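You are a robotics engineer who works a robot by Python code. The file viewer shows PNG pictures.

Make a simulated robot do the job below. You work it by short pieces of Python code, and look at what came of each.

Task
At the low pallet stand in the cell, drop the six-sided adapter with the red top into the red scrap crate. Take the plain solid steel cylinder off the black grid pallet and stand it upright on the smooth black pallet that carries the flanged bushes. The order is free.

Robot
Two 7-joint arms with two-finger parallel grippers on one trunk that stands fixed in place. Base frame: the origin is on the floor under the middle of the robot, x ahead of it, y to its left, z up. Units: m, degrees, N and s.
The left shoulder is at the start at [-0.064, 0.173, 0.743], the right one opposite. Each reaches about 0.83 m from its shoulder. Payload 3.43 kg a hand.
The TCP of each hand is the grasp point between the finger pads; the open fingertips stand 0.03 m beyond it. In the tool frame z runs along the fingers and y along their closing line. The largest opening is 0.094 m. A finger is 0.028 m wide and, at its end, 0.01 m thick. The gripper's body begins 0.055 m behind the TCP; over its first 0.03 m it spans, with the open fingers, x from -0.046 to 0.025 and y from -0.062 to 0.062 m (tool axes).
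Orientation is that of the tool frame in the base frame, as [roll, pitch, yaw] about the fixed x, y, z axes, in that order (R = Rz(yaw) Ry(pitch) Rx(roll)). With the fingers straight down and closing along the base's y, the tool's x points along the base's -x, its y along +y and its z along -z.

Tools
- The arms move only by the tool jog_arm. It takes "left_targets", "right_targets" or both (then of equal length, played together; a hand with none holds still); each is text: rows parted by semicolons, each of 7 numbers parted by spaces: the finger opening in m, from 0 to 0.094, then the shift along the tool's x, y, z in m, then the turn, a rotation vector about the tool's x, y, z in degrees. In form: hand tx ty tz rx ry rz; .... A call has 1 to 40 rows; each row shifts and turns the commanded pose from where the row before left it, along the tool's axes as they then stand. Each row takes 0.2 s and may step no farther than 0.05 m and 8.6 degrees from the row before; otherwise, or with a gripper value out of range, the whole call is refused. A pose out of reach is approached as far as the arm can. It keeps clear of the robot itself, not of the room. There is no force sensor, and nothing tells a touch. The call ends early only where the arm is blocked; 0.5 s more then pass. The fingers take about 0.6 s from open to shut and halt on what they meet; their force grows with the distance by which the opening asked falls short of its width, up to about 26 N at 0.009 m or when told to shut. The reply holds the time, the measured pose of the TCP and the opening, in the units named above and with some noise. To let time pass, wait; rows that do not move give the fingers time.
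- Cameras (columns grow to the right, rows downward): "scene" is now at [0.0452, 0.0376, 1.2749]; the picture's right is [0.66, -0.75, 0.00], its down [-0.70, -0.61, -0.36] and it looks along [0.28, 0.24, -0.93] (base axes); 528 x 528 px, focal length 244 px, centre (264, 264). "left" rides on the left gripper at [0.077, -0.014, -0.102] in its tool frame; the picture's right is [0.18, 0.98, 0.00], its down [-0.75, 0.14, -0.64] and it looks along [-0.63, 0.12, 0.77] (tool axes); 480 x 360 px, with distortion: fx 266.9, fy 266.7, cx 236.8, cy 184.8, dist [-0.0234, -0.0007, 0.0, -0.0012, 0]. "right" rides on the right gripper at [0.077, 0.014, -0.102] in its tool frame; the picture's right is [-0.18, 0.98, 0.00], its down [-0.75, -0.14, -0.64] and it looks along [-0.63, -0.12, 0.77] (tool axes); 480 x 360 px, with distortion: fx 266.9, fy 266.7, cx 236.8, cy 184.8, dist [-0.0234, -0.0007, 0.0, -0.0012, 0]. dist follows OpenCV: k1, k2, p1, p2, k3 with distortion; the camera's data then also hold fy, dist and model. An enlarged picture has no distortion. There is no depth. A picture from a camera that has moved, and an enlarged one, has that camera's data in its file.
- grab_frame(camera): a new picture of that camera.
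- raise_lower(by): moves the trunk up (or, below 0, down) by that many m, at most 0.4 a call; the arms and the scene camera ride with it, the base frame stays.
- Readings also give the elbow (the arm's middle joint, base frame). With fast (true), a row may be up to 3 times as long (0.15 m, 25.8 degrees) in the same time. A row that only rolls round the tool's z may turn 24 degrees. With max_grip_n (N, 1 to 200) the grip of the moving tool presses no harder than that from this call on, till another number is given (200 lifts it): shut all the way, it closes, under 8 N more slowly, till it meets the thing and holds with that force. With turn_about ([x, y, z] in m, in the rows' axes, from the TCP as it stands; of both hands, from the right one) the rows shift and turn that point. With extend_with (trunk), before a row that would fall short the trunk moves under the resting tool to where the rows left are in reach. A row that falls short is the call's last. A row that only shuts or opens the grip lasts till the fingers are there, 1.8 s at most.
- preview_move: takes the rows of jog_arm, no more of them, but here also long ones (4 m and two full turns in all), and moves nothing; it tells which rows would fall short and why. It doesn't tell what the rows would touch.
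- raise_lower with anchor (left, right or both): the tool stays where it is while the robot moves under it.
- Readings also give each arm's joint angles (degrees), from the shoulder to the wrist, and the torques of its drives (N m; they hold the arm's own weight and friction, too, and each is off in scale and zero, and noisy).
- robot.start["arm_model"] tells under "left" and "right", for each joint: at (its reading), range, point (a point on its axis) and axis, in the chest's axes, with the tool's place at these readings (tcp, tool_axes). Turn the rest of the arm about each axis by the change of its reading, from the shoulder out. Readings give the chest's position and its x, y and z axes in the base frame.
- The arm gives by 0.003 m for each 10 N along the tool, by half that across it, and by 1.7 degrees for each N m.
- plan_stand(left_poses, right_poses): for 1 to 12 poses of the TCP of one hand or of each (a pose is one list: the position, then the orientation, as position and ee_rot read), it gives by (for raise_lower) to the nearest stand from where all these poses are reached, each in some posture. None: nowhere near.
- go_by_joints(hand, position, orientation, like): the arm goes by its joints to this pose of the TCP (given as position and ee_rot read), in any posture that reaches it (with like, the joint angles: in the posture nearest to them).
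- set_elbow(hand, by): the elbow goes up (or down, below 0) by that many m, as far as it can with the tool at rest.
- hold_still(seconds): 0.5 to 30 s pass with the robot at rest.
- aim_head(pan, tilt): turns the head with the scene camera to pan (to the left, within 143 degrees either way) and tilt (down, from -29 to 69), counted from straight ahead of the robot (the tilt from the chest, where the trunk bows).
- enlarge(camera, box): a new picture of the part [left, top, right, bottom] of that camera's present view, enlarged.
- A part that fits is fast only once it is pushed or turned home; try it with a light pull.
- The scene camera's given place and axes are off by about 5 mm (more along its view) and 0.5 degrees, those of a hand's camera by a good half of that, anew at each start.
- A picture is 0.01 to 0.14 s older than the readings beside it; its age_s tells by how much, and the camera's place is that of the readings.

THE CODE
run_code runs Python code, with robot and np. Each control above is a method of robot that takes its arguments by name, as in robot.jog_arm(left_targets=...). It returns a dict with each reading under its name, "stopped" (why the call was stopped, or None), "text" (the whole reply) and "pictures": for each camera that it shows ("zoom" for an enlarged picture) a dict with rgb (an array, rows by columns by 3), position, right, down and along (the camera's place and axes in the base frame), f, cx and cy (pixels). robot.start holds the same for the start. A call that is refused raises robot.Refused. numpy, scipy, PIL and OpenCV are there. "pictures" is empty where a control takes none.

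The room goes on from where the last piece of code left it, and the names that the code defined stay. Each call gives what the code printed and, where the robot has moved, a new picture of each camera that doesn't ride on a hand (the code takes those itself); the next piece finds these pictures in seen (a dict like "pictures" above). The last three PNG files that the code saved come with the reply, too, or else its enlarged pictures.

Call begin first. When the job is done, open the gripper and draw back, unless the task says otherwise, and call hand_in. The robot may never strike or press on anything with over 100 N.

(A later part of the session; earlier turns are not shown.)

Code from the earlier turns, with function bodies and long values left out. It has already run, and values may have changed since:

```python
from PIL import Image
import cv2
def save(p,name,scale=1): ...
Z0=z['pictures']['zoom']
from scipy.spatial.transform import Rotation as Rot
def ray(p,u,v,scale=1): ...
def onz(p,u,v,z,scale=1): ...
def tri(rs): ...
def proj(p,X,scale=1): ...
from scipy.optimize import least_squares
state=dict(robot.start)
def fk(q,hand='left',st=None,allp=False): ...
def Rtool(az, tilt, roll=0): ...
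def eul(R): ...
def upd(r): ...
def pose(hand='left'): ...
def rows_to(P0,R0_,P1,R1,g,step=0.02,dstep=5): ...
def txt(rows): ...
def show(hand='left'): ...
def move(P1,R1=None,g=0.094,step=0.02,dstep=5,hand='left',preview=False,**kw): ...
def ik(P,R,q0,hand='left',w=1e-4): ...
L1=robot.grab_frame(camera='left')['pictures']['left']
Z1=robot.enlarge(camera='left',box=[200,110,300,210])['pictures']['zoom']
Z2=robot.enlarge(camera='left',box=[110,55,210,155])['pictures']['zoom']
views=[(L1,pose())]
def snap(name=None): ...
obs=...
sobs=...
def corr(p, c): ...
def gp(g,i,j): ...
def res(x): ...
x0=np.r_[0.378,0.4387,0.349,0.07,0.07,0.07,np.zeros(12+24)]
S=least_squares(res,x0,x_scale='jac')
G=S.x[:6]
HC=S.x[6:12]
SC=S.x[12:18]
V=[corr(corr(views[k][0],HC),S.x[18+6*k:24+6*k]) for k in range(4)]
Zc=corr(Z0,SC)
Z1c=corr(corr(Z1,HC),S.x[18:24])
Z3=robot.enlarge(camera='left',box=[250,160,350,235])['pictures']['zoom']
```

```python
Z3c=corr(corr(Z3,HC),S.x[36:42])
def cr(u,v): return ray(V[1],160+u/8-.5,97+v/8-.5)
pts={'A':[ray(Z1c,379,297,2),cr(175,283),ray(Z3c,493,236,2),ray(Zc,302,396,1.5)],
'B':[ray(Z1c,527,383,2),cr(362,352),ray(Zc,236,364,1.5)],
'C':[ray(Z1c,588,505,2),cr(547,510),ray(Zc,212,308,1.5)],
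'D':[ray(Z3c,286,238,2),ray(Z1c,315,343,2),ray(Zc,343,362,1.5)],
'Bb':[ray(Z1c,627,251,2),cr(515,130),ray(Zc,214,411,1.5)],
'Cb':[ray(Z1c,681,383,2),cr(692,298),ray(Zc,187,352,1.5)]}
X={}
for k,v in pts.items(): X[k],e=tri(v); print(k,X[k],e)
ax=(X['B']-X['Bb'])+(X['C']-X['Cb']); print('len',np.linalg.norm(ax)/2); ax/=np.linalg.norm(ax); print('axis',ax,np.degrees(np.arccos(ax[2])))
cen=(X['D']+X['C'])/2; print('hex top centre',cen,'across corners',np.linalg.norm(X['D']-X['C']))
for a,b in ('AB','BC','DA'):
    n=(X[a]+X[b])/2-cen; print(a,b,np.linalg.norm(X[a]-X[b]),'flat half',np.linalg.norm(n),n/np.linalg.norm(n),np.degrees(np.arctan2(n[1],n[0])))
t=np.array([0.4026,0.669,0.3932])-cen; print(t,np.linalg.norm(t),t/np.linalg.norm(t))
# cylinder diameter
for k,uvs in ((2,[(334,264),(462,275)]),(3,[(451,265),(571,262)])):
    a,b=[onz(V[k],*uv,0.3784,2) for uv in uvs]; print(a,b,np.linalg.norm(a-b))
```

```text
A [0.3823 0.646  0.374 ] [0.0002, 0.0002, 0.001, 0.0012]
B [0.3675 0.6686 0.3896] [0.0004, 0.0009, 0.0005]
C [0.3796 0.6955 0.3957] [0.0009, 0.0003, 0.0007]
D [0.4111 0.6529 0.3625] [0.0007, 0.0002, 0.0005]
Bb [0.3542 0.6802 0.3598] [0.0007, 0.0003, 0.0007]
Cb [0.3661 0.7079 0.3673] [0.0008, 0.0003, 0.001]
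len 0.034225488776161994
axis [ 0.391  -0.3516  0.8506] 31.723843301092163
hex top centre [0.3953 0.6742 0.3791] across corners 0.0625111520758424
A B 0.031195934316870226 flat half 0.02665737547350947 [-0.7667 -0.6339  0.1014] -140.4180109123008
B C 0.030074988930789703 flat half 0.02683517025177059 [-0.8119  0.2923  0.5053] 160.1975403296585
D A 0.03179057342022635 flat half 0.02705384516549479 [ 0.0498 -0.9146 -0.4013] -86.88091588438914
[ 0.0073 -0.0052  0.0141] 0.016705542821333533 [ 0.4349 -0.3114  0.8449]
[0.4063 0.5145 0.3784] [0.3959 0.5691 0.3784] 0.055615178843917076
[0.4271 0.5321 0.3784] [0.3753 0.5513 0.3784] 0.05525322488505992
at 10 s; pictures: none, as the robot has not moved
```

```python
for i,(Pv,Rv) in enumerate([([0.42,0.36,0.48],Rtool(0,10,0)),([0.44,0.25,0.48],Rtool(30,10,0))]):
    r=move(Pv,Rv,preview=True)
    if 'every row' not in r['text']: continue
    move(Pv,Rv); robot.hold_still(seconds=0.5)
    snap('ab'[i]+'.png')
p=corr(views[-1][0],HC); P,R=views[-1][1]
for sy in (-1,1):
    for sx in (-1,1): print(sx,sy,proj(p,P+R@np.array([0.014*sx,0.047*sy,0.03]),2))
```

```text
every row is in reach
t 13.2 pos [0.4199, 0.3602, 0.4788] rot [-179.6, 10.0, 179.9] w 0.0939 
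 q [8.0, 35.3, -16.8, 89.7, 1.6, 26.6, -25.1] 
 tq [-3.04, -15.37, 0.17, -4.5, 0.05, -0.13, 0.08] elbow [0.1936, 0.2934, 0.9026] stopped None
every row is in reach
t 15.5 pos [0.4412, 0.2494, 0.4798] rot [180.0, 10.1, -149.9] w 0.0939 
 q [-21.6, 43.3, -38.3, 92.3, 6.6, 25.1, 18.8] 
 tq [-5.29, -13.46, -1.58, -4.44, 0.03, -0.16, 0.16] elbow [0.2171, 0.1839, 0.905] stopped None
-1 -1 [299.309  300.6465]
1 -1 [296.4796 208.2083]
-1 1 [613.4423 347.3926]
1 1 [648.5644 267.5649]
at 16 s; pictures: scene, a.png, b.png
```

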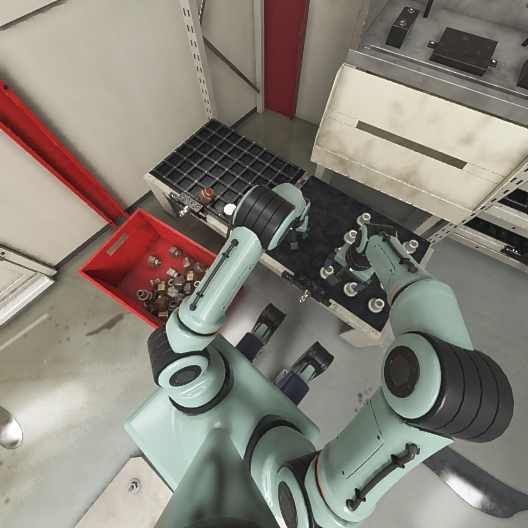

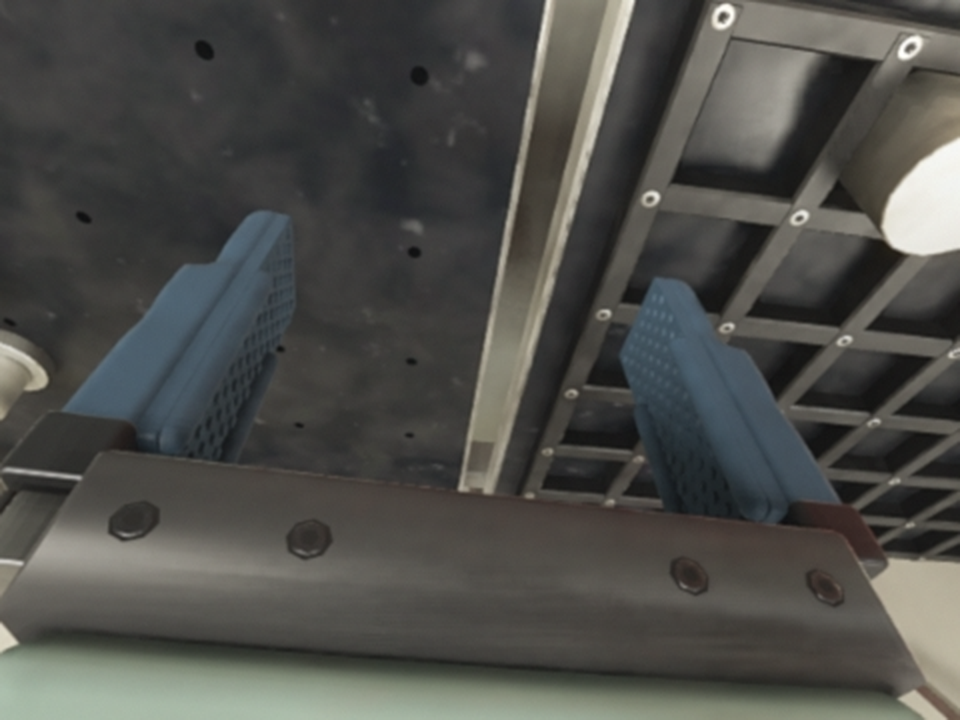

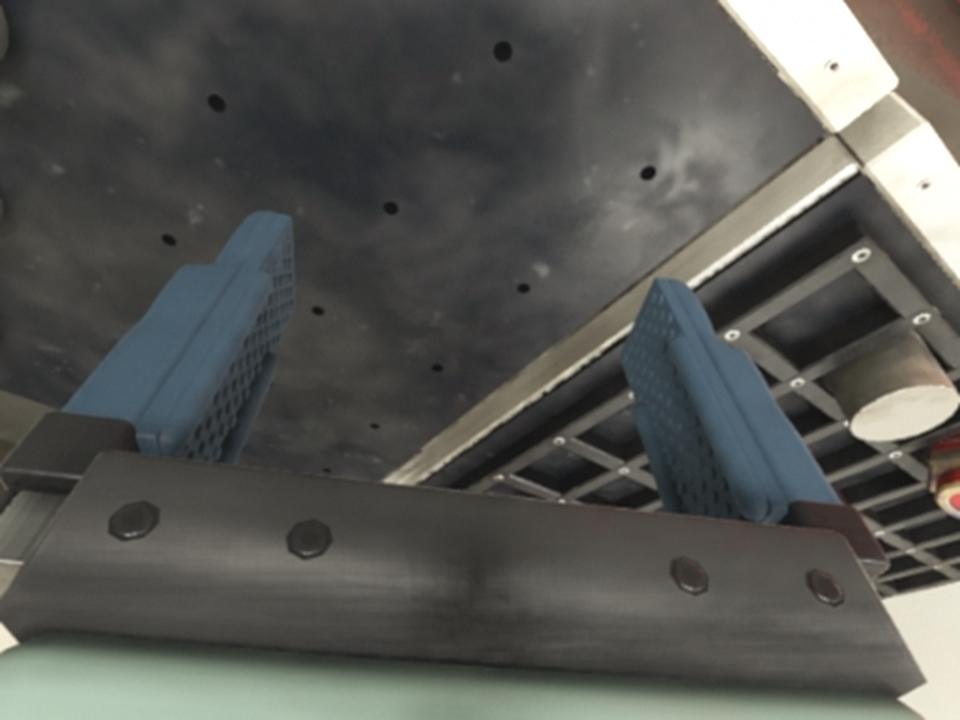

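```python
Va=corr(views[-2][0],HC); Vb=corr(views[-1][0],HC)
for a,b in [((419,75),(648,173)),((204,50),(502,51)),((414,252),(523,288)),((411,361),(437,368)),((280,349),(318,311)),((83,217),(216,103)),((723,16),(861,255)),((651,199),(732,336)),((909,47),(922,319))]:
    print(tri([ray(Va,*a,2),ray(Vb,*b,2)]))
print(gp(G,0,0),gp(G,1,0),gp(G,0,1))
def preview_path(ps,g=0.094):
    P0,R0_=pose(); rows=[]
    for P1,R1 in ps:
        rows+=rows_to(P0,R0_,np.array(P1,float),R1,g,0.05,15); P0,R0_=np.array(P1,float),R1
    print(len(rows),robot.preview_move(left_targets=txt(rows))['text'])
CYL=np.array([0.4012,0.5421,0.368])
for tilt in (10,15):
    Rg=Rtool(35,tilt,0); Pg=CYL-0.0195*Rg[:,2]
    Rp=Rtool(15,tilt,0); Pp=np.array([0.465,0.26,0.368])-0.0195*Rp[:,2]
    preview_path([(Pg+[0,0,0.07],Rg),(Pg,Rg),(Pg+[0,0,0.06],Rg),(Pp+[0,0,0.06],Rp),(Pp-[0,0,0.005],Rp)])
```

```text
(array([0.4185, 0.3323, 0.3322]), [0.0008, 0.0008])
(array([0.4251, 0.2462, 0.3316]), [0.0006, 0.0006])
(array([0.5083, 0.3387, 0.3316]), [0.0008, 0.0008])
(array([0.5977, 0.3451, 0.3316]), [0.001, 0.001])
(array([0.6048, 0.2595, 0.3311]), [0.0006, 0.0006])
(array([0.5209, 0.1663, 0.3313]), [0.0008, 0.0008])
(array([0.3712, 0.4339, 0.3509]), [0.0007, 0.0007])
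(array([0.4427, 0.4396, 0.3508]), [0.001, 0.001])
(array([0.3661, 0.5019, 0.3524]), [0.0008, 0.0008])
[0.3728 0.4351 0.3511] [0.4441 0.4403 0.3511] [0.3677 0.5048 0.3511]
18 every row is in reach
18 every row is in reach
at 16 s; pictures: scene
```

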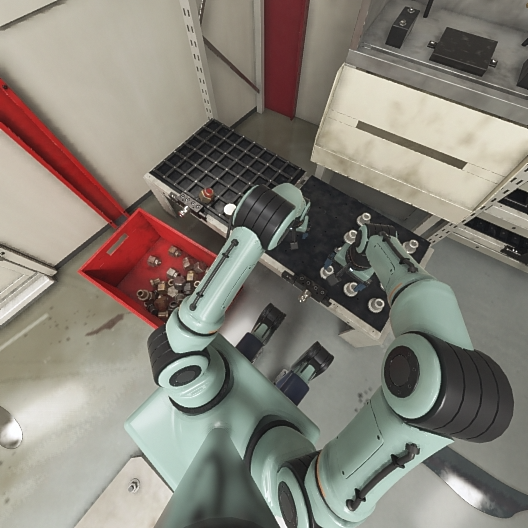

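```python
Rg=Rtool(35,11,0); Pg=CYL-0.0185*Rg[:,2]; print(Pg)
move(Pg+[0,0,0.08],Rg)
move(Pg+[0,0,0.04],Rg,step=0.01); robot.hold_still(seconds=0.5)
p=snap()
def overlay(p,polys,name,scale=2):
    im=cv2.resize(p['rgb'].astype(np.uint8),None,fx=scale,fy=scale,interpolation=cv2.INTER_CUBIC)
    for pl,col in polys:
        uv=np.array([proj(p,x,scale) for x in pl])
        cv2.polylines(im,[np.round(uv*16).astype(np.int32)],True,col,1,cv2.LINE_AA,4)
    Image.fromarray(im).save(name)
def circ(c,r,n=np.array([0,0,1.])):
    a=np.cross(n,[1,0.1,0]);a/=np.linalg.norm(a);b=np.cross(n,a)
    return [np.array(c)+r*(np.cos(t)*a+np.sin(t)*b) for t in np.linspace(0,2*np.pi,40)]
overlay(corr(p,HC),[(circ([0.4012,0.5421,0.3784],0.0276),(0,255,0))],'a.png')
```

```text
[0.3983 0.5401 0.3862]
t 19.5 pos [0.3974, 0.5387, 0.4645] rot [179.8, 10.9, -145.2] w 0.0939 
 q [24.2, 44.0, -20.7, 67.7, 12.6, 36.1, -11.6] 
 tq [-2.17, -18.13, -1.47, -5.32, 0.04, -0.26, 0.11] elbow [0.187, 0.3537, 0.8458] stopped None
t 20.7 pos [0.3975, 0.542, 0.4285] rot [-179.7, 11.1, -144.7] w 0.0939 
 q [26.6, 49.0, -19.1, 64.1, 13.9, 34.4, -12.2] 
 tq [-1.89, -18.31, -1.13, -4.63, 0.09, -0.32, 0.08] elbow [0.1918, 0.3553, 0.8137] stopped None
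at 21 s; pictures: scene, a.png
```

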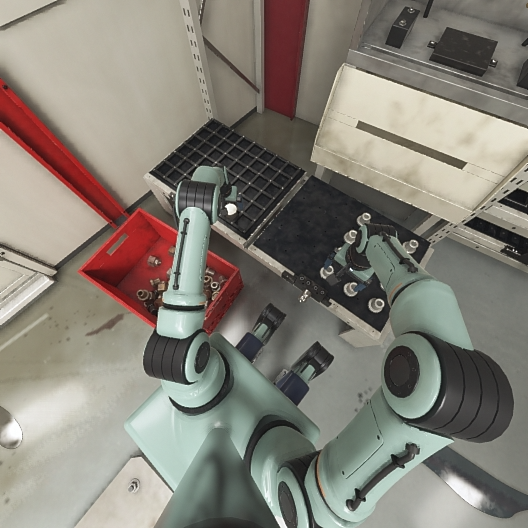

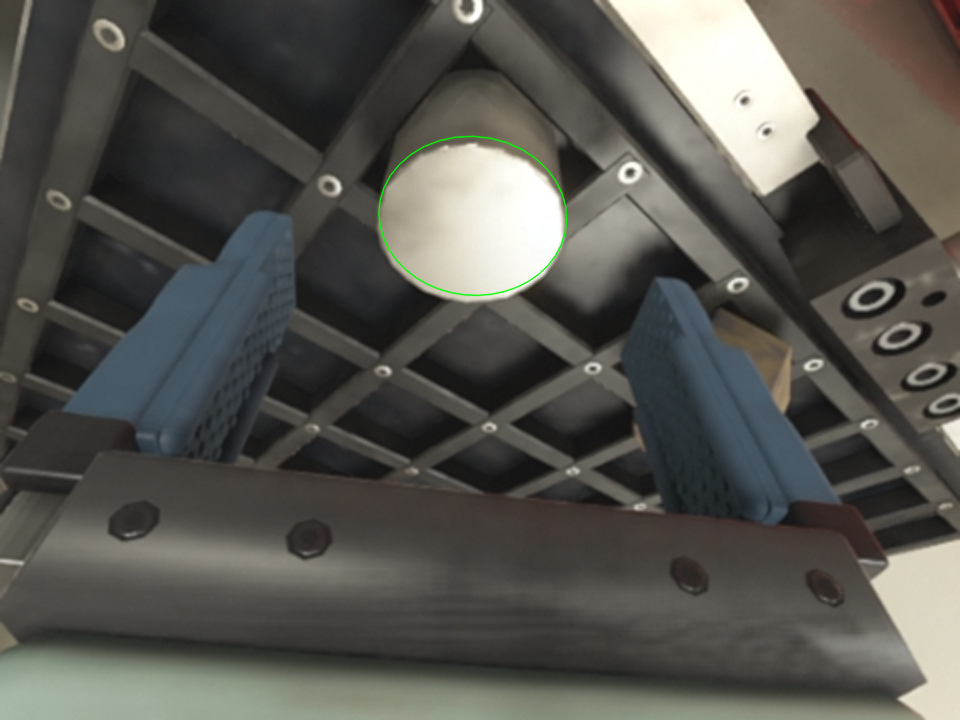

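```python
Pg=Pg+[0.001,0.0007,0]
move(Pg,Rg,step=0.007); upd(robot.hold_still(seconds=0.5)); show()
p=snap()
overlay(corr(p,HC),[(circ([0.4012,0.5421,0.3784],0.0276),(0,255,0))],'a.png')
z=robot.enlarge(camera='scene',box=[190,165,270,245])['pictures']['zoom']; save(z,'b.png',1.5)
```

```text
t 23.0 pos [0.4009, 0.5407, 0.3829] rot [179.8, 10.9, -145.3] w 0.0939 
 q [27.9, 55.7, -18.5, 58.8, 14.1, 33.1, -12.0] 
 tq [-1.98, -18.47, -1.14, -4.91, 0.09, -0.34, 0.07] elbow [0.1984, 0.3611, 0.7769] stopped None
t 23.5 pos [0.4009, 0.5409, 0.3829] rot [179.8, 11.0, -145.3] w 0.0939 
 q [27.9, 55.7, -18.4, 58.8, 14.1, 33.0, -12.0] 
 tq [-2.37, -19.32, -1.49, -4.68, 0.02, -0.26, 0.13] elbow [0.1984, 0.3611, 0.7769] stopped None
at 24 s; pictures: scene, a.png, b.png
```

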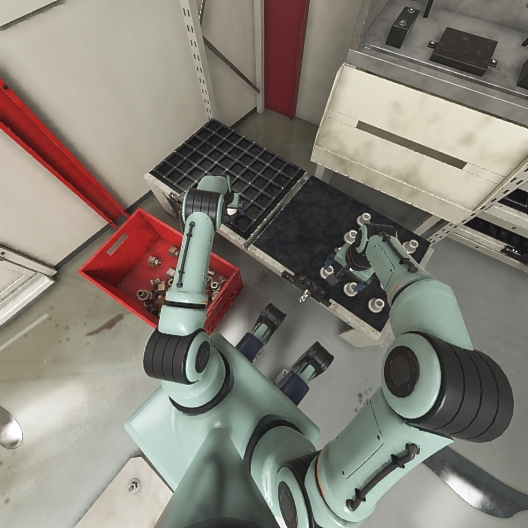

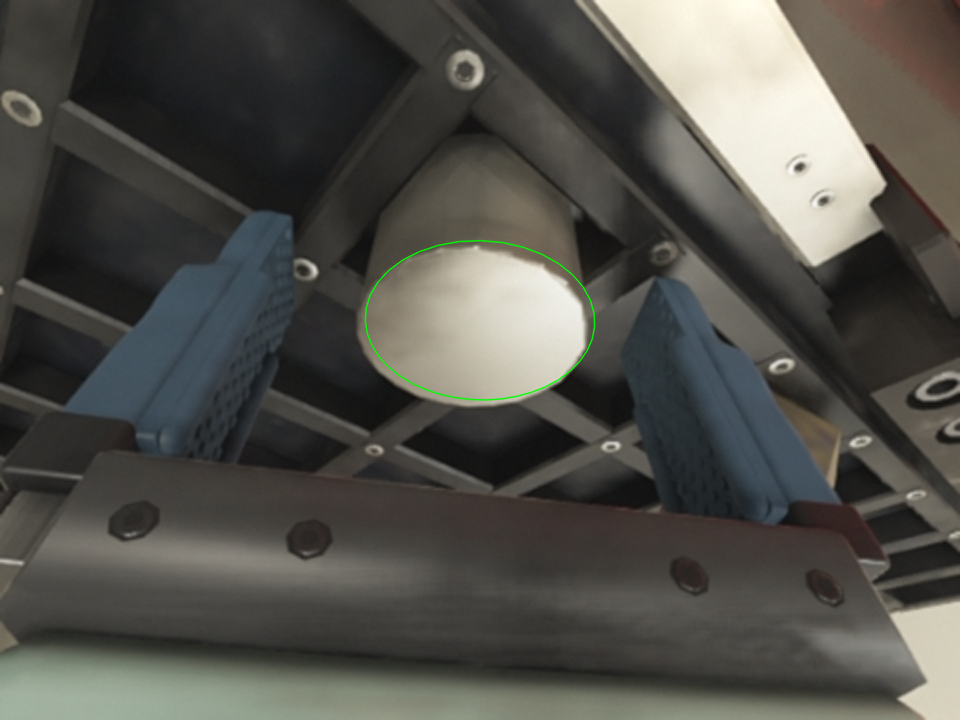

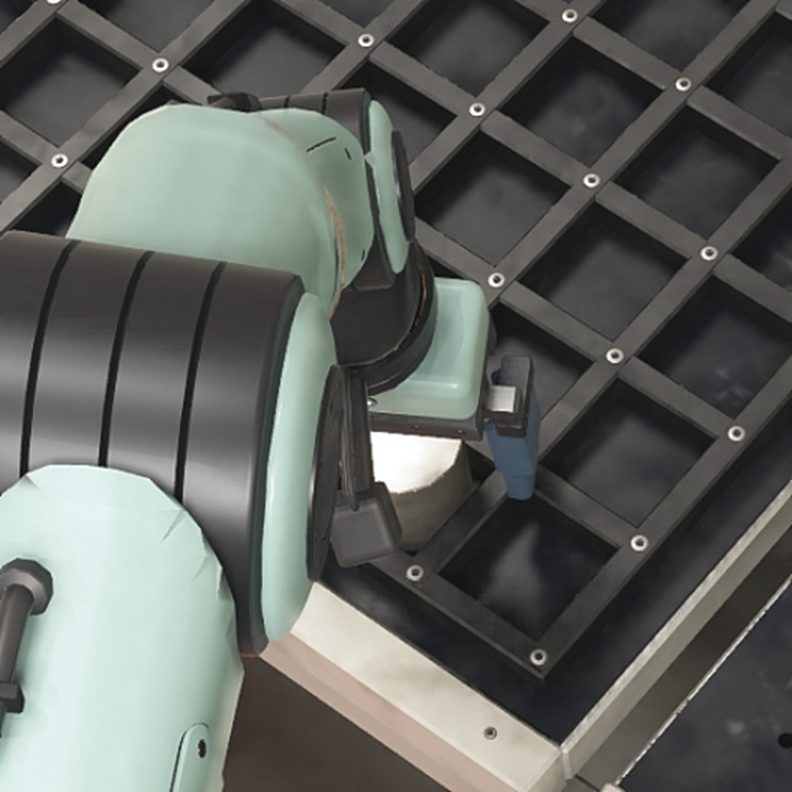

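```python
pc=corr(p,HC); P,R=pose()
for zz in (0.3784,0.380):
    e=[onz(pc,*uv,zz,2) for uv in [(358,322),(588,332),(473,247),(473,406),(392,268),(560,276),(552,386),(390,380)]]
    e=np.array(e); A=np.c_[2*e[:,:2],np.ones(len(e))]; s=np.linalg.lstsq(A,(e[:,:2]**2).sum(1),rcond=None)[0]
    c=np.r_[s[:2],zz]; print(c,np.sqrt(s[2]+s[0]**2+s[1]**2),R.T@(c-P), R.T@(np.r_[c[:2],0.368]-P))
def rel(d,g,n=1,extra=0,**kw):
    P,R=pose(); t=R.T@np.array(d,float)/n
    r=upd(robot.jog_arm(left_targets=txt([[g,*t,0,0,0]]*n+[[g,0,0,0,0,0,0]]*extra),**kw)); show(); return r
dy=(R.T@(c-P))[1]
rel(np.array([0,0,0.002])+R[:,1]*dy,0.094,1,2)
rel([0,0,0],0.066,1,1)
rel([0,0,0],0.0,1,3)
p=snap('a.png')
```

```text
[0.4041 0.5428 0.3784] 0.02824154546236229 [-0.0028 -0.0003  0.0051] [-0.0008 -0.0003  0.0153]
[0.4028 0.5416 0.38  ] 0.027733384714773657 [-0.0014 -0.0005  0.0032] [ 0.0009 -0.0006  0.015 ]
t 24.2 pos [0.4009, 0.5411, 0.3869] rot [179.8, 11.0, -145.3] w 0.0939 
 q [27.8, 55.3, -18.5, 59.1, 14.1, 33.1, -12.0] 
 tq [-2.42, -18.75, -1.46, -4.77, 0.03, -0.2, 0.13] elbow [0.1991, 0.3616, 0.7782] stopped None
t 25.0 pos [0.4008, 0.541, 0.3869] rot [179.8, 11.0, -145.3] w 0.0659 
 q [27.8, 55.3, -18.5, 59.1, 14.1, 33.1, -12.0] 
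 tq [-2.38, -18.84, -1.41, -4.74, 0.03, -0.25, 0.13] elbow [0.1991, 0.3616, 0.7782] stopped None
t 26.2 pos [0.4008, 0.5411, 0.3869] rot [179.8, 11.0, -145.2] w 0.0551 
 q [27.8, 55.3, -18.5, 59.1, 14.1, 33.1, -11.9] 
 tq [-4.25, -18.82, -0.67, -4.64, 0.29, -0.26, 0.27] elbow [0.1991, 0.3616, 0.7782] stopped None
at 26 s; pictures: scene, a.png
```

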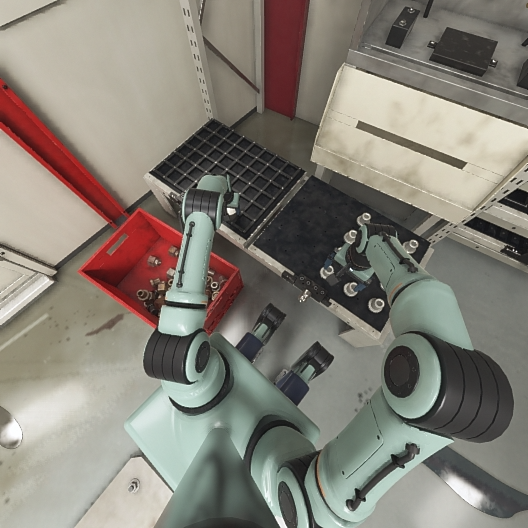

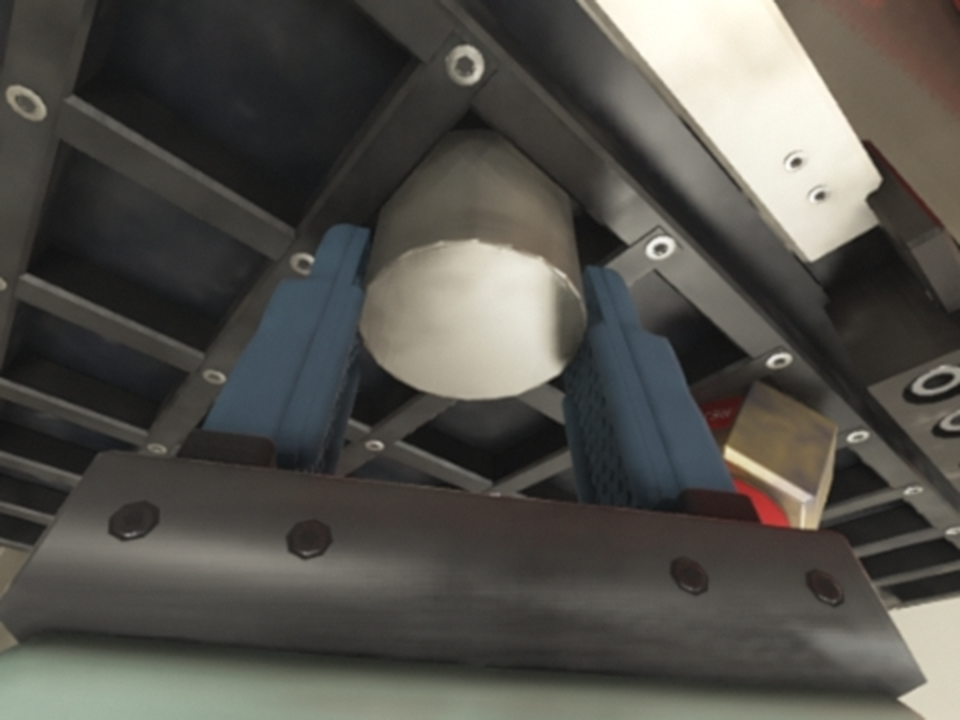

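```python
Pgrasp,Rgrasp=pose(); Hgrasp=p
rel([0,0,0.012],0.0,4,1)
snap('a.png')
rel([0,0,0.05],0.0,8,1)
snap('b.png')
```

```text
t 27.4 pos [0.4005, 0.5409, 0.3941] rot [179.4, 10.8, -145.3] w 0.0551 
 q [27.2, 54.2, -19.1, 60.1, 13.7, 33.4, -11.6] 
 tq [-5.3, -24.12, -0.41, -6.77, 0.42, -0.18, 0.22] elbow [0.1996, 0.3574, 0.7825] stopped None
t 29.4 pos [0.4008, 0.5409, 0.4476] rot [179.8, 10.8, -145.1] w 0.0551 
 q [24.5, 46.8, -21.6, 65.0, 14.7, 36.3, -12.6] 
 tq [-3.1, -23.82, -2.01, -7.27, 0.05, -0.59, 0.13] elbow [0.1954, 0.3544, 0.8276] stopped None
at 29 s; pictures: scene, a.png, b.png
```

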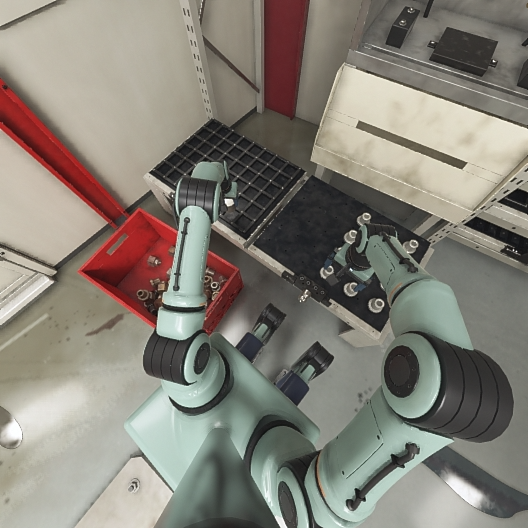

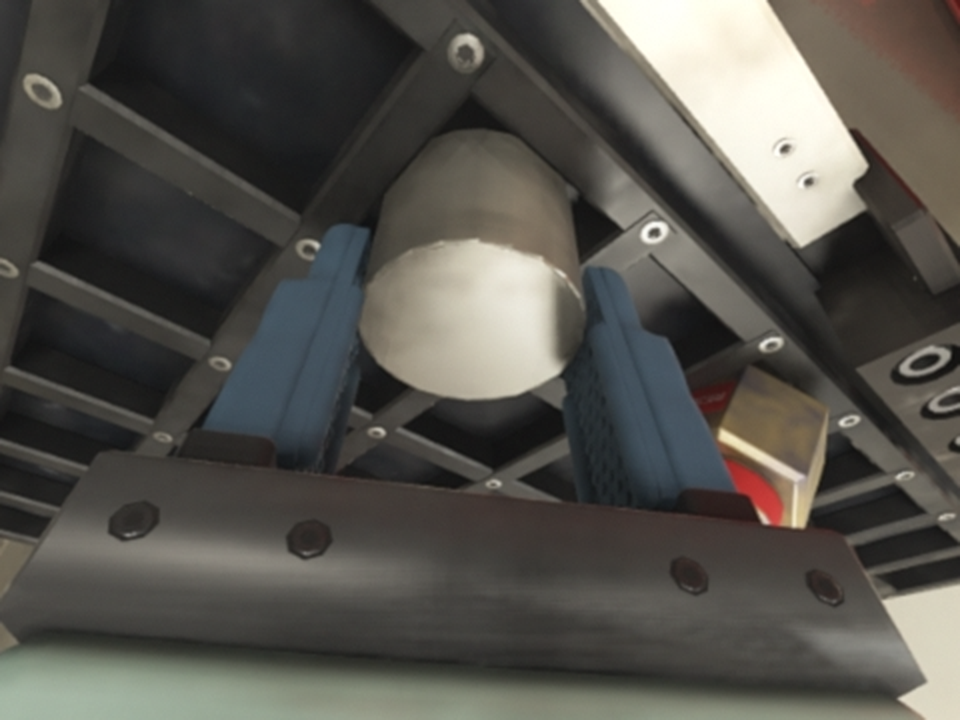

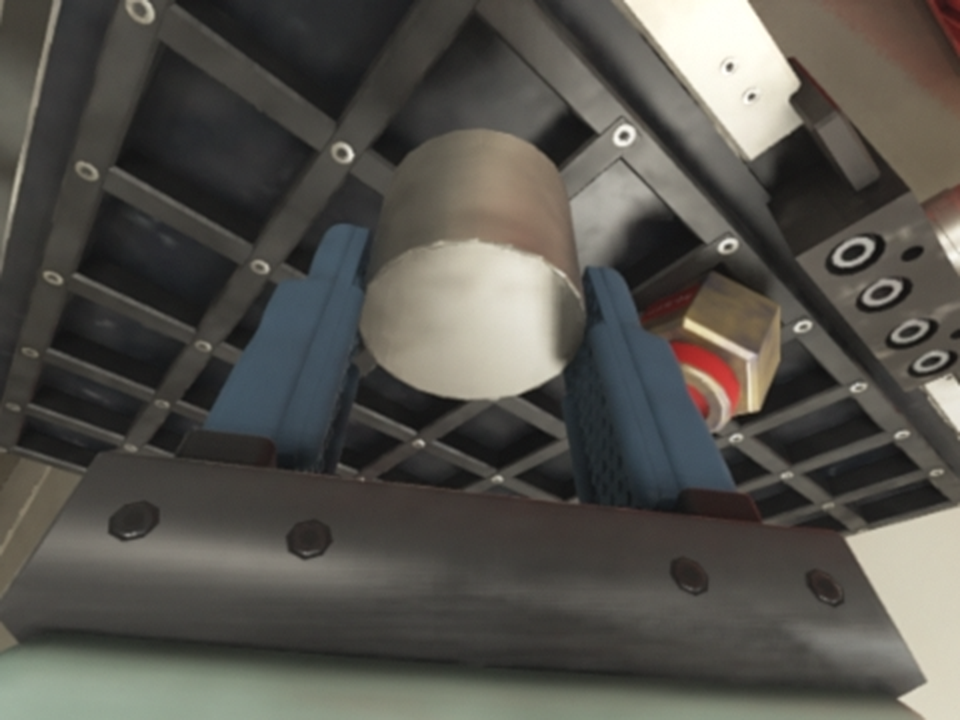

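```python
pg=corr(Hgrasp,HC)
top=onz(pg,475,241,0.380,2); o,d=ray(pg,475,130,2)
t=((top-o)[:2]@d[:2])/(d[:2]@d[:2]); print('top near',top,'bottom near',o+t*d)
Rp=Rot.from_euler('z',-20,degrees=True).as_matrix()@Rgrasp
off=Rgrasp.T@(np.array([0.403,0.542,0.3315])-Pgrasp)
Pp=np.array([0.467,0.29,0.3315])-Rp@off; print(Pp)
move(Pp+[0,0,0.06],Rp,g=0.0,step=0.015)
move(Pp+[0,0,0.015],Rp,g=0.0,step=0.008); upd(robot.hold_still(seconds=0.6)); show()
snap('a.png')
```

```text
top near [0.3844 0.5237 0.38  ] bottom near [0.3853 0.5226 0.333 ]
[0.4646 0.2899 0.3869]
t 33.7 pos [0.4667, 0.2895, 0.4495] rot [179.8, 11.5, -165.2] w 0.0 
 q [-7.2, 46.2, -27.6, 83.4, 4.7, 24.5, -0.6] 
 tq [-4.42, -15.79, -0.78, -4.1, 0.01, -0.28, 0.09] elbow [0.2311, 0.2264, 0.8675] stopped None
t 35.4 pos [0.4617, 0.2892, 0.4089] rot [179.8, 10.7, -165.2] w 0.0 
 q [-4.3, 51.2, -25.7, 81.0, 5.4, 22.1, -1.1] 
 tq [-2.69, -7.89, -0.79, -1.27, -0.06, -0.21, 0.15] elbow [0.2425, 0.2291, 0.8418] stopped None
t 36.0 pos [0.4617, 0.2892, 0.4089] rot [179.8, 10.7, -165.2] w 0.0 
 q [-4.4, 51.3, -25.8, 80.9, 5.4, 22.2, -1.1] 
 tq [-2.48, -8.19, -0.62, -1.03, 0.02, -0.26, 0.12] elbow [0.2407, 0.2287, 0.8408] stopped None
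at 36 s; pictures: scene, a.png
```

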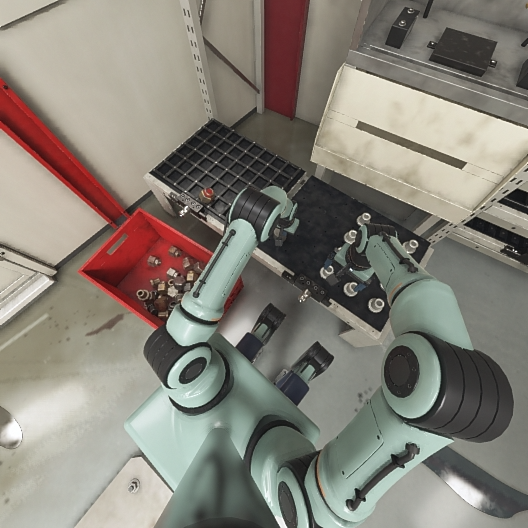

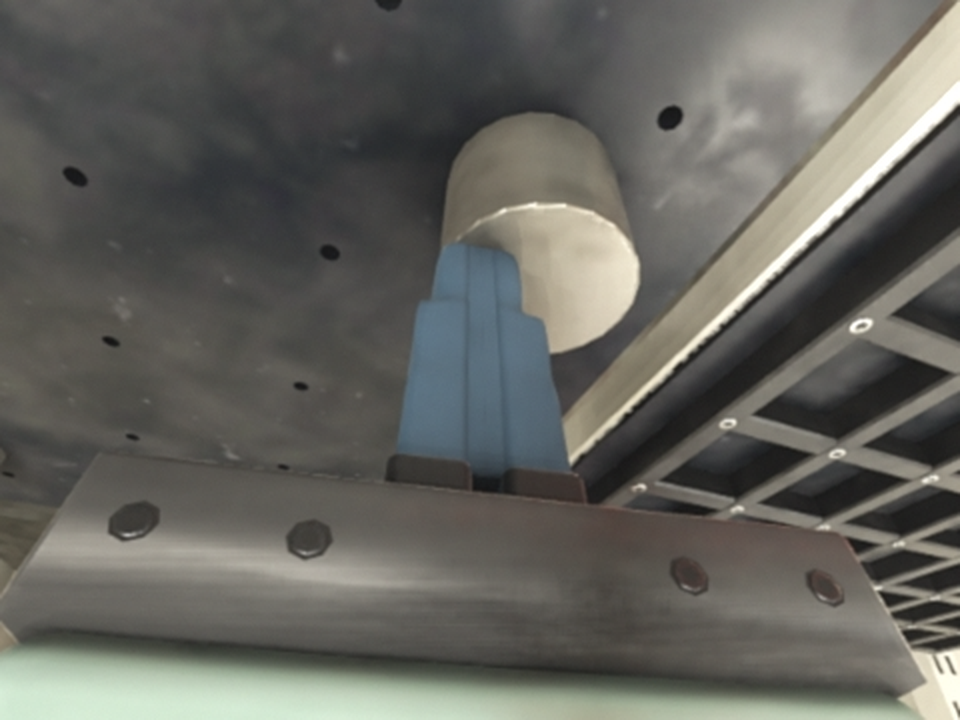

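```python
rel([0,0,0.05],0.0,5,1)
rel([0,0,0],0.094,1,2)
p=snap('a.png')
z=robot.enlarge(camera='scene',box=[220,160,340,280])['pictures']['zoom']; save(z,'b.png',1.5)
```

```text
t 37.5 pos [0.4627, 0.2887, 0.45] rot [179.6, 10.7, -165.3] w 0.0 
 q [-7.6, 45.9, -27.8, 83.8, 4.1, 25.1, -0.1] 
 tq [-5.09, -15.77, -1.27, -4.56, -0.05, -0.15, 0.16] elbow [0.232, 0.2251, 0.8726] stopped None
t 38.8 pos [0.4627, 0.2891, 0.4503] rot [179.6, 10.8, -165.3] w 0.0934 
 q [-7.5, 46.0, -27.8, 83.7, 4.2, 25.1, -0.1] 
 tq [-4.84, -15.83, -1.01, -4.25, 0.0, -0.24, 0.13] elbow [0.2317, 0.2279, 0.8711] stopped None
at 39 s; pictures: scene, a.png, b.png
```

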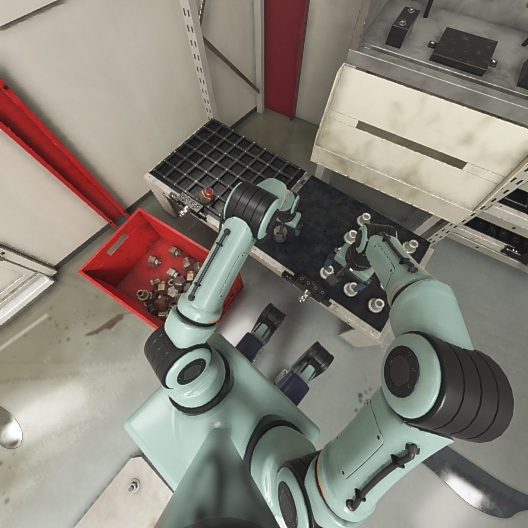

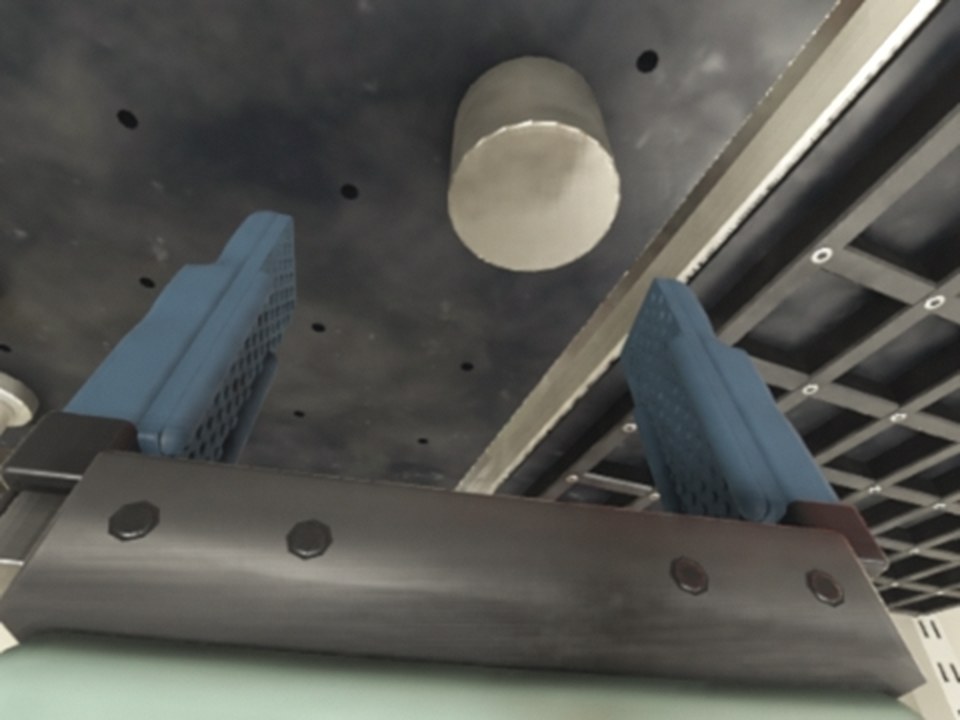

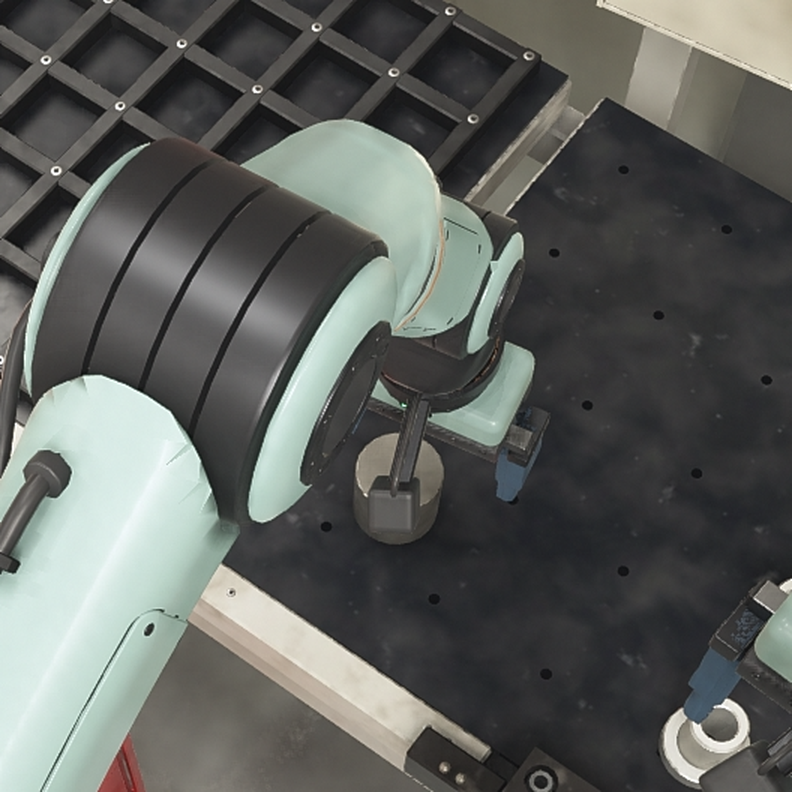

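```python
def fitc(pc,uvs,zz,scale=2):
    e=np.array([onz(pc,*uv,zz,scale) for uv in uvs]); A=np.c_[2*e[:,:2],np.ones(len(e))]; s=np.linalg.lstsq(A,(e[:,:2]**2).sum(1),rcond=None)[0]
    return np.r_[s[:2],zz],np.sqrt(s[2]+s[0]**2+s[1]**2)
pc=corr(p,HC)
c,r_=fitc(pc,[(448,200),(620,195),(533,122),(533,270),(472,146),(595,143),(595,247),(472,250)],0.3795); print(c,r_)
Rg2=Rtool(15,6,0); Pg2=np.r_[c[:2],0.356]-0.013*Rg2[:,2]; print(Pg2)
preview_path([(Pg2+[0,0,0.06],Rg2),(Pg2,Rg2)])
move(Pg2+[0,0,0.06],Rg2,step=0.01)
move(Pg2+[0,0,0.004],Rg2,step=0.008); upd(robot.hold_still(seconds=0.5)); show()
p=snap(); overlay(corr(p,HC),[(circ(c,0.0276),(0,255,0))],'a.png')
```

```text
[0.4623 0.31   0.3795] 0.027912092445282845
[0.461  0.3096 0.3689]
3 every row is in reach
t 39.9 pos [0.4616, 0.3114, 0.4293] rot [180.0, 6.0, -165.1] w 0.0934 
 q [-1.7, 49.7, -25.0, 75.9, 5.0, 32.6, -3.1] 
 tq [-4.43, -16.31, -0.74, -4.58, 0.06, -0.09, 0.08] elbow [0.2379, 0.2406, 0.844] stopped None
t 41.9 pos [0.4602, 0.3074, 0.3742] rot [180.0, 6.0, -165.1] w 0.0934 
 q [1.4, 57.1, -23.2, 71.7, 6.0, 29.0, -3.4] 
 tq [-4.84, -16.85, -0.89, -4.18, 0.02, -0.23, 0.15] elbow [0.2471, 0.2476, 0.8001] stopped None
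t 42.4 pos [0.4601, 0.3074, 0.3742] rot [180.0, 6.0, -165.1] w 0.0934 
 q [1.4, 57.1, -23.2, 71.7, 6.0, 29.0, -3.4] 
 tq [-4.82, -17.4, -0.95, -4.05, 0.0, -0.15, 0.12] elbow [0.2471, 0.2476, 0.8001] stopped None
at 42 s; pictures: scene, a.png
```

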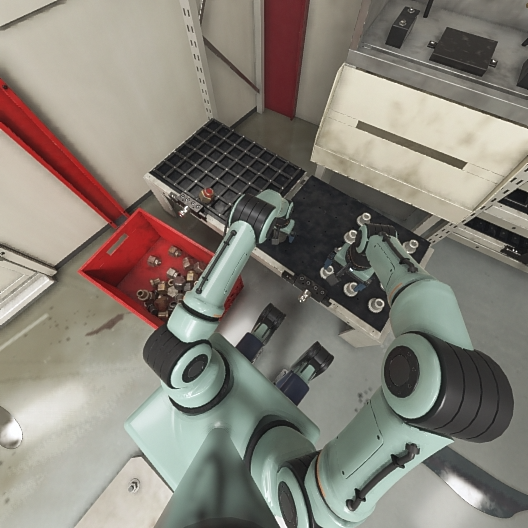

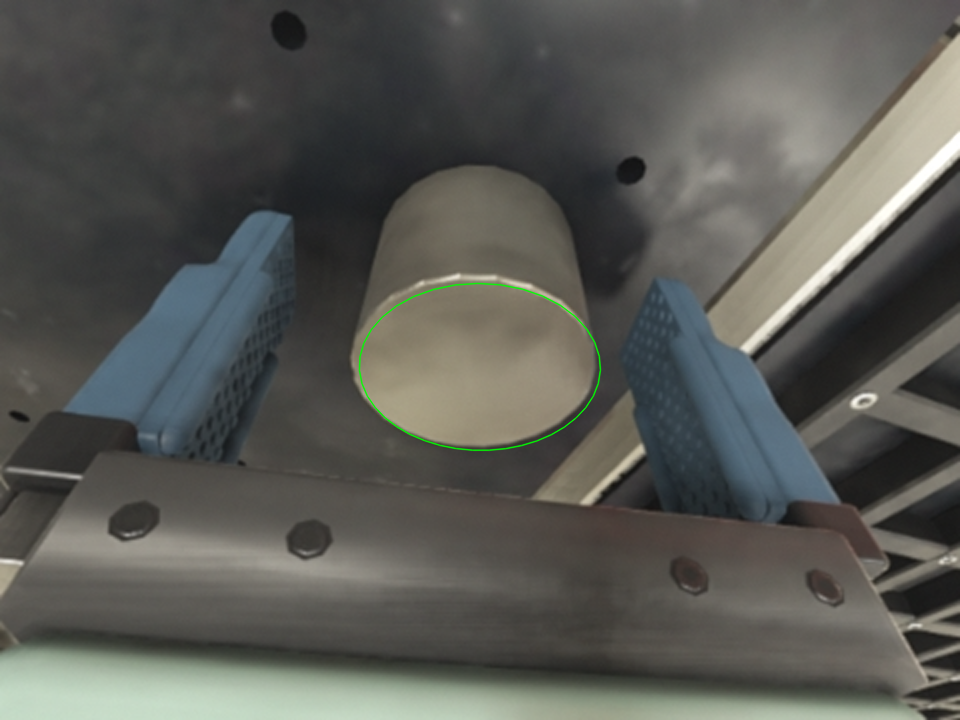

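```python
rel([0,0.0005,-0.004],0.094,1,1)
rel([0,0,0],0.066,1,1)
rel([0,0,0],0.0,1,3)
Pg2m,Rg2m=pose()
pa=snap('a.png')
rel([0,0,0.012],0.0,4,1)
if state['left_gripper_width']>0.05:
    rel([0.005,-0.025,0],0.0,6,1)
pb=snap('b.png')
```

```text
t 43.1 pos [0.4619, 0.3073, 0.3686] rot [180.0, 6.0, -165.1] w 0.0934 
 q [1.9, 58.0, -23.0, 70.5, 6.0, 29.2, -3.5] 
 tq [-4.54, -16.88, -0.74, -4.4, 0.02, -0.15, 0.09] elbow [0.2463, 0.2454, 0.7956] stopped None
t 43.8 pos [0.4619, 0.3073, 0.3685] rot [180.0, 6.0, -165.1] w 0.0652 
 q [1.9, 58.0, -22.9, 70.5, 6.0, 29.2, -3.5] 
 tq [-4.91, -17.29, -0.93, -4.07, 0.01, -0.16, 0.13] elbow [0.2463, 0.2454, 0.7956] stopped None
t 45.0 pos [0.4622, 0.3073, 0.3687] rot [180.0, 5.9, -165.0] w 0.0558 
 q [1.9, 58.1, -22.9, 70.3, 6.1, 29.4, -3.4] 
 tq [-4.34, -17.07, -1.2, -3.72, 0.01, -0.02, 0.14] elbow [0.2498, 0.2465, 0.7977] stopped None
t 46.3 pos [0.4607, 0.3092, 0.3802] rot [-179.8, 6.0, -165.2] w 0.0551 
 q [1.5, 55.9, -22.8, 72.4, 5.9, 29.4, -3.8] 
 tq [-6.31, -21.9, -1.24, -5.95, -0.01, -0.29, 0.13] elbow [0.2453, 0.2458, 0.8057] stopped None
t 48.0 pos [0.4642, 0.2844, 0.3813] rot [-179.8, 6.0, -165.2] w 0.0553 
 q [-1.7, 56.8, -24.0, 72.8, 5.8, 29.0, -0.8] 
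 tq [-6.66, -21.09, -1.31, -6.42, -0.01, -0.25, 0.16] elbow [0.2477, 0.2308, 0.8077] stopped None
at 48 s; pictures: scene, a.png, b.png
```

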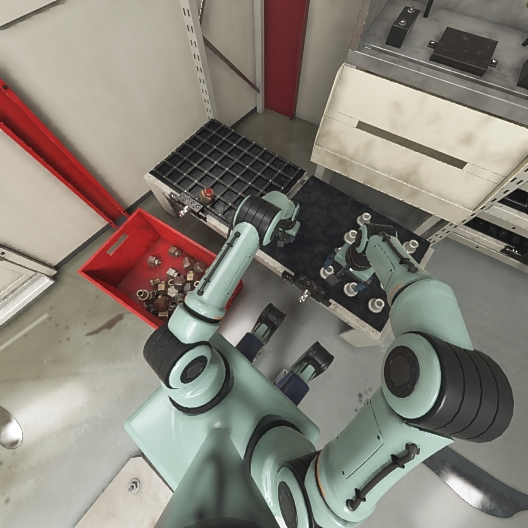

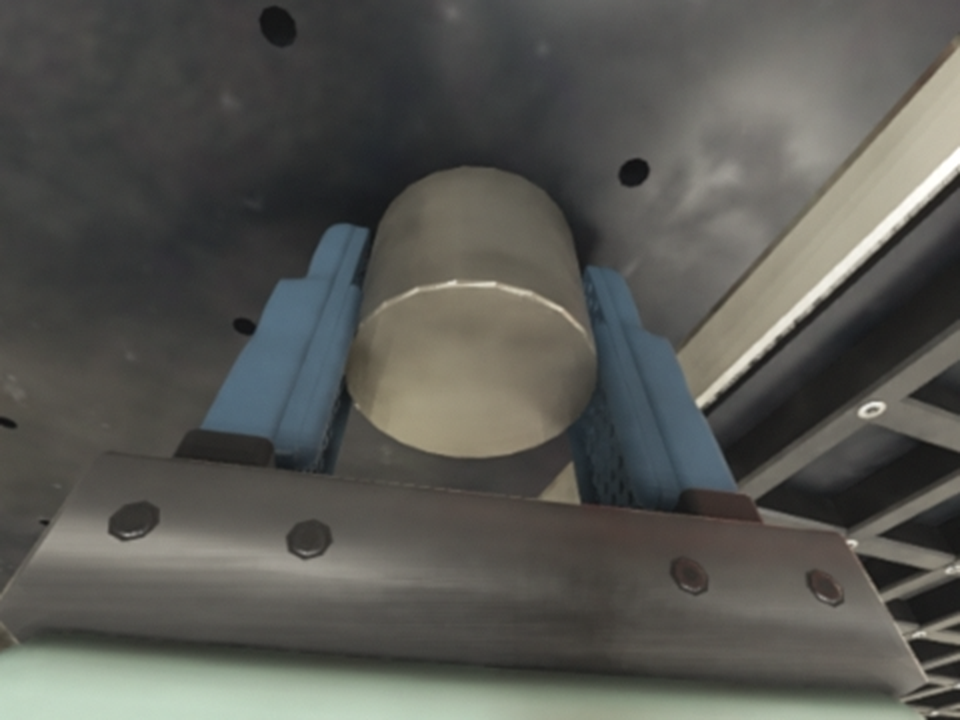

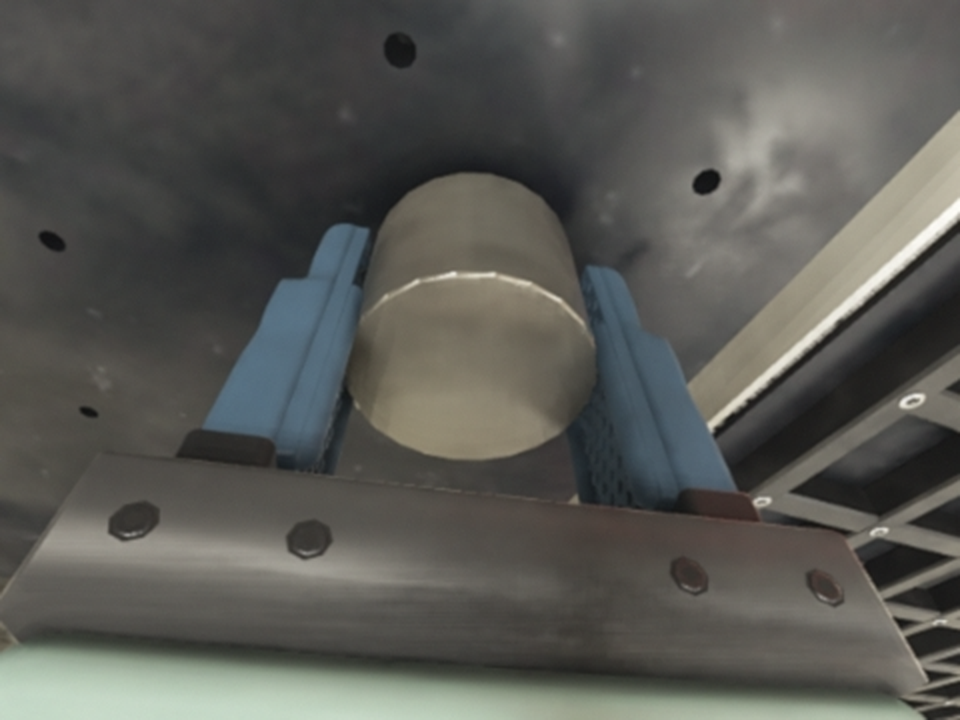

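```python
rel([0,0,-0.009],0.0,4,1)
for i in range(3):
    rel([0,0,-0.002],0.0,1,1)
    if state['left_joint torques'][1]>-17.0: break
snap('a.png')
```

```text
t 49.0 pos [0.4656, 0.2848, 0.3709] rot [-179.8, 6.0, -165.2] w 0.0553 
 q [-1.1, 58.1, -23.7, 71.8, 6.0, 28.7, -0.8] 
 tq [-6.37, -21.18, -1.22, -6.4, 0.01, -0.28, 0.16] elbow [0.254, 0.2305, 0.8003] stopped None
t 49.5 pos [0.4657, 0.2849, 0.3709] rot [-179.8, 5.9, -165.2] w 0.0553 
 q [-1.1, 58.2, -23.7, 71.6, 5.9, 28.9, -0.8] 
 tq [-5.8, -19.48, -1.19, -5.9, 0.01, -0.44, 0.18] elbow [0.2513, 0.2294, 0.7999] stopped None
t 50.0 pos [0.4659, 0.2849, 0.3707] rot [-179.8, 5.7, -165.1] w 0.0553 
 q [-1.1, 58.4, -23.8, 71.1, 5.9, 29.4, -0.7] 
 tq [-5.11, -16.95, -1.1, -4.83, 0.03, -0.43, 0.16] elbow [0.2516, 0.2283, 0.8008] stopped None
at 50 s; pictures: scene, a.png
```

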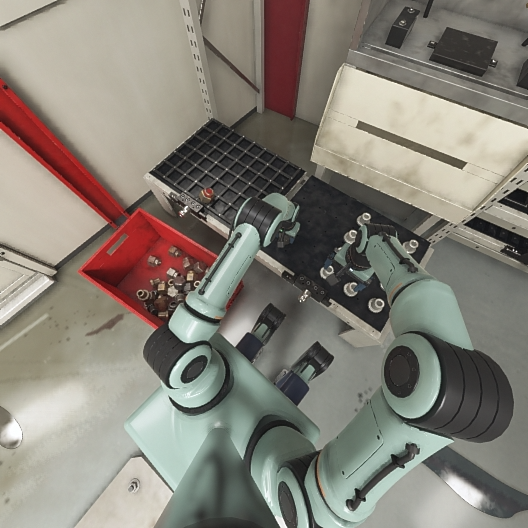

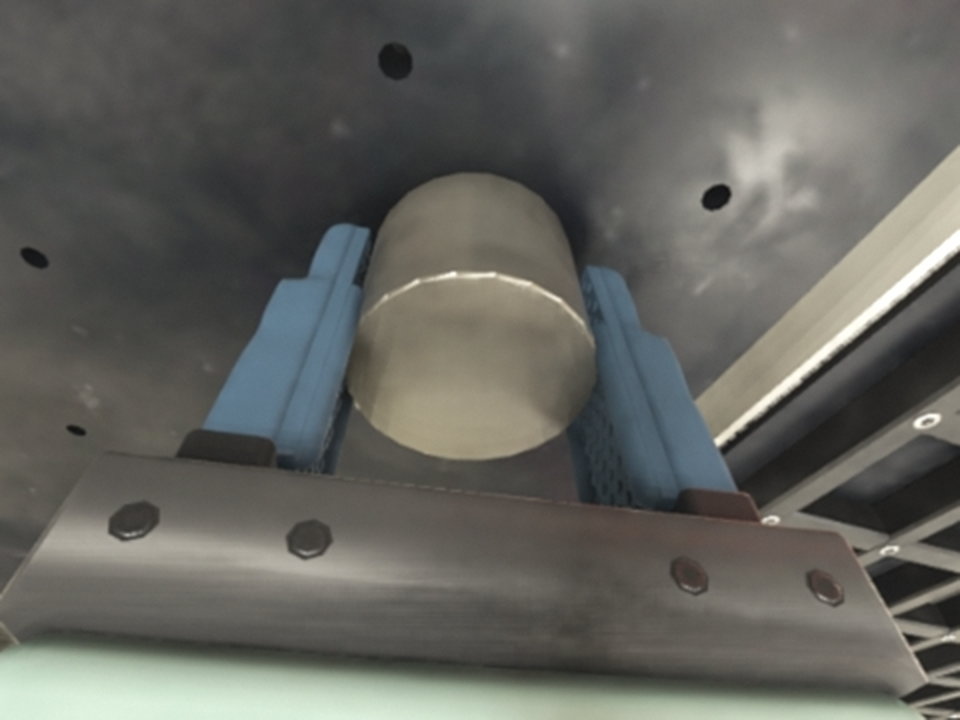

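```python
upd(robot.jog_arm(left_targets=txt([[g,0,0,0,0,0,0] for g in (0.048,0.052,0.056,0.060,0.066,0.075,0.094,0.094)]))); show()
snap('a.png')
rel([0,0,0.11],0.094,9,1)
p=snap('b.png')
```

```text
t 52.6 pos [0.4641, 0.2842, 0.3667] rot [-179.6, 6.0, -165.0] w 0.0941 
 q [-0.7, 58.7, -23.4, 71.2, 6.0, 28.6, -0.9] 
 tq [-5.08, -17.13, -0.95, -4.06, 0.01, -0.14, 0.13] elbow [0.2522, 0.2305, 0.7956] stopped None
t 54.9 pos [0.464, 0.2823, 0.4776] rot [-179.6, 6.0, -165.0] w 0.0941 
 q [-9.6, 44.7, -30.1, 80.0, 6.8, 35.4, -1.5] 
 tq [-5.14, -16.2, -1.33, -4.7, -0.07, -0.05, 0.15] elbow [0.225, 0.2228, 0.882] stopped None
at 55 s; pictures: scene, a.png, b.png
```

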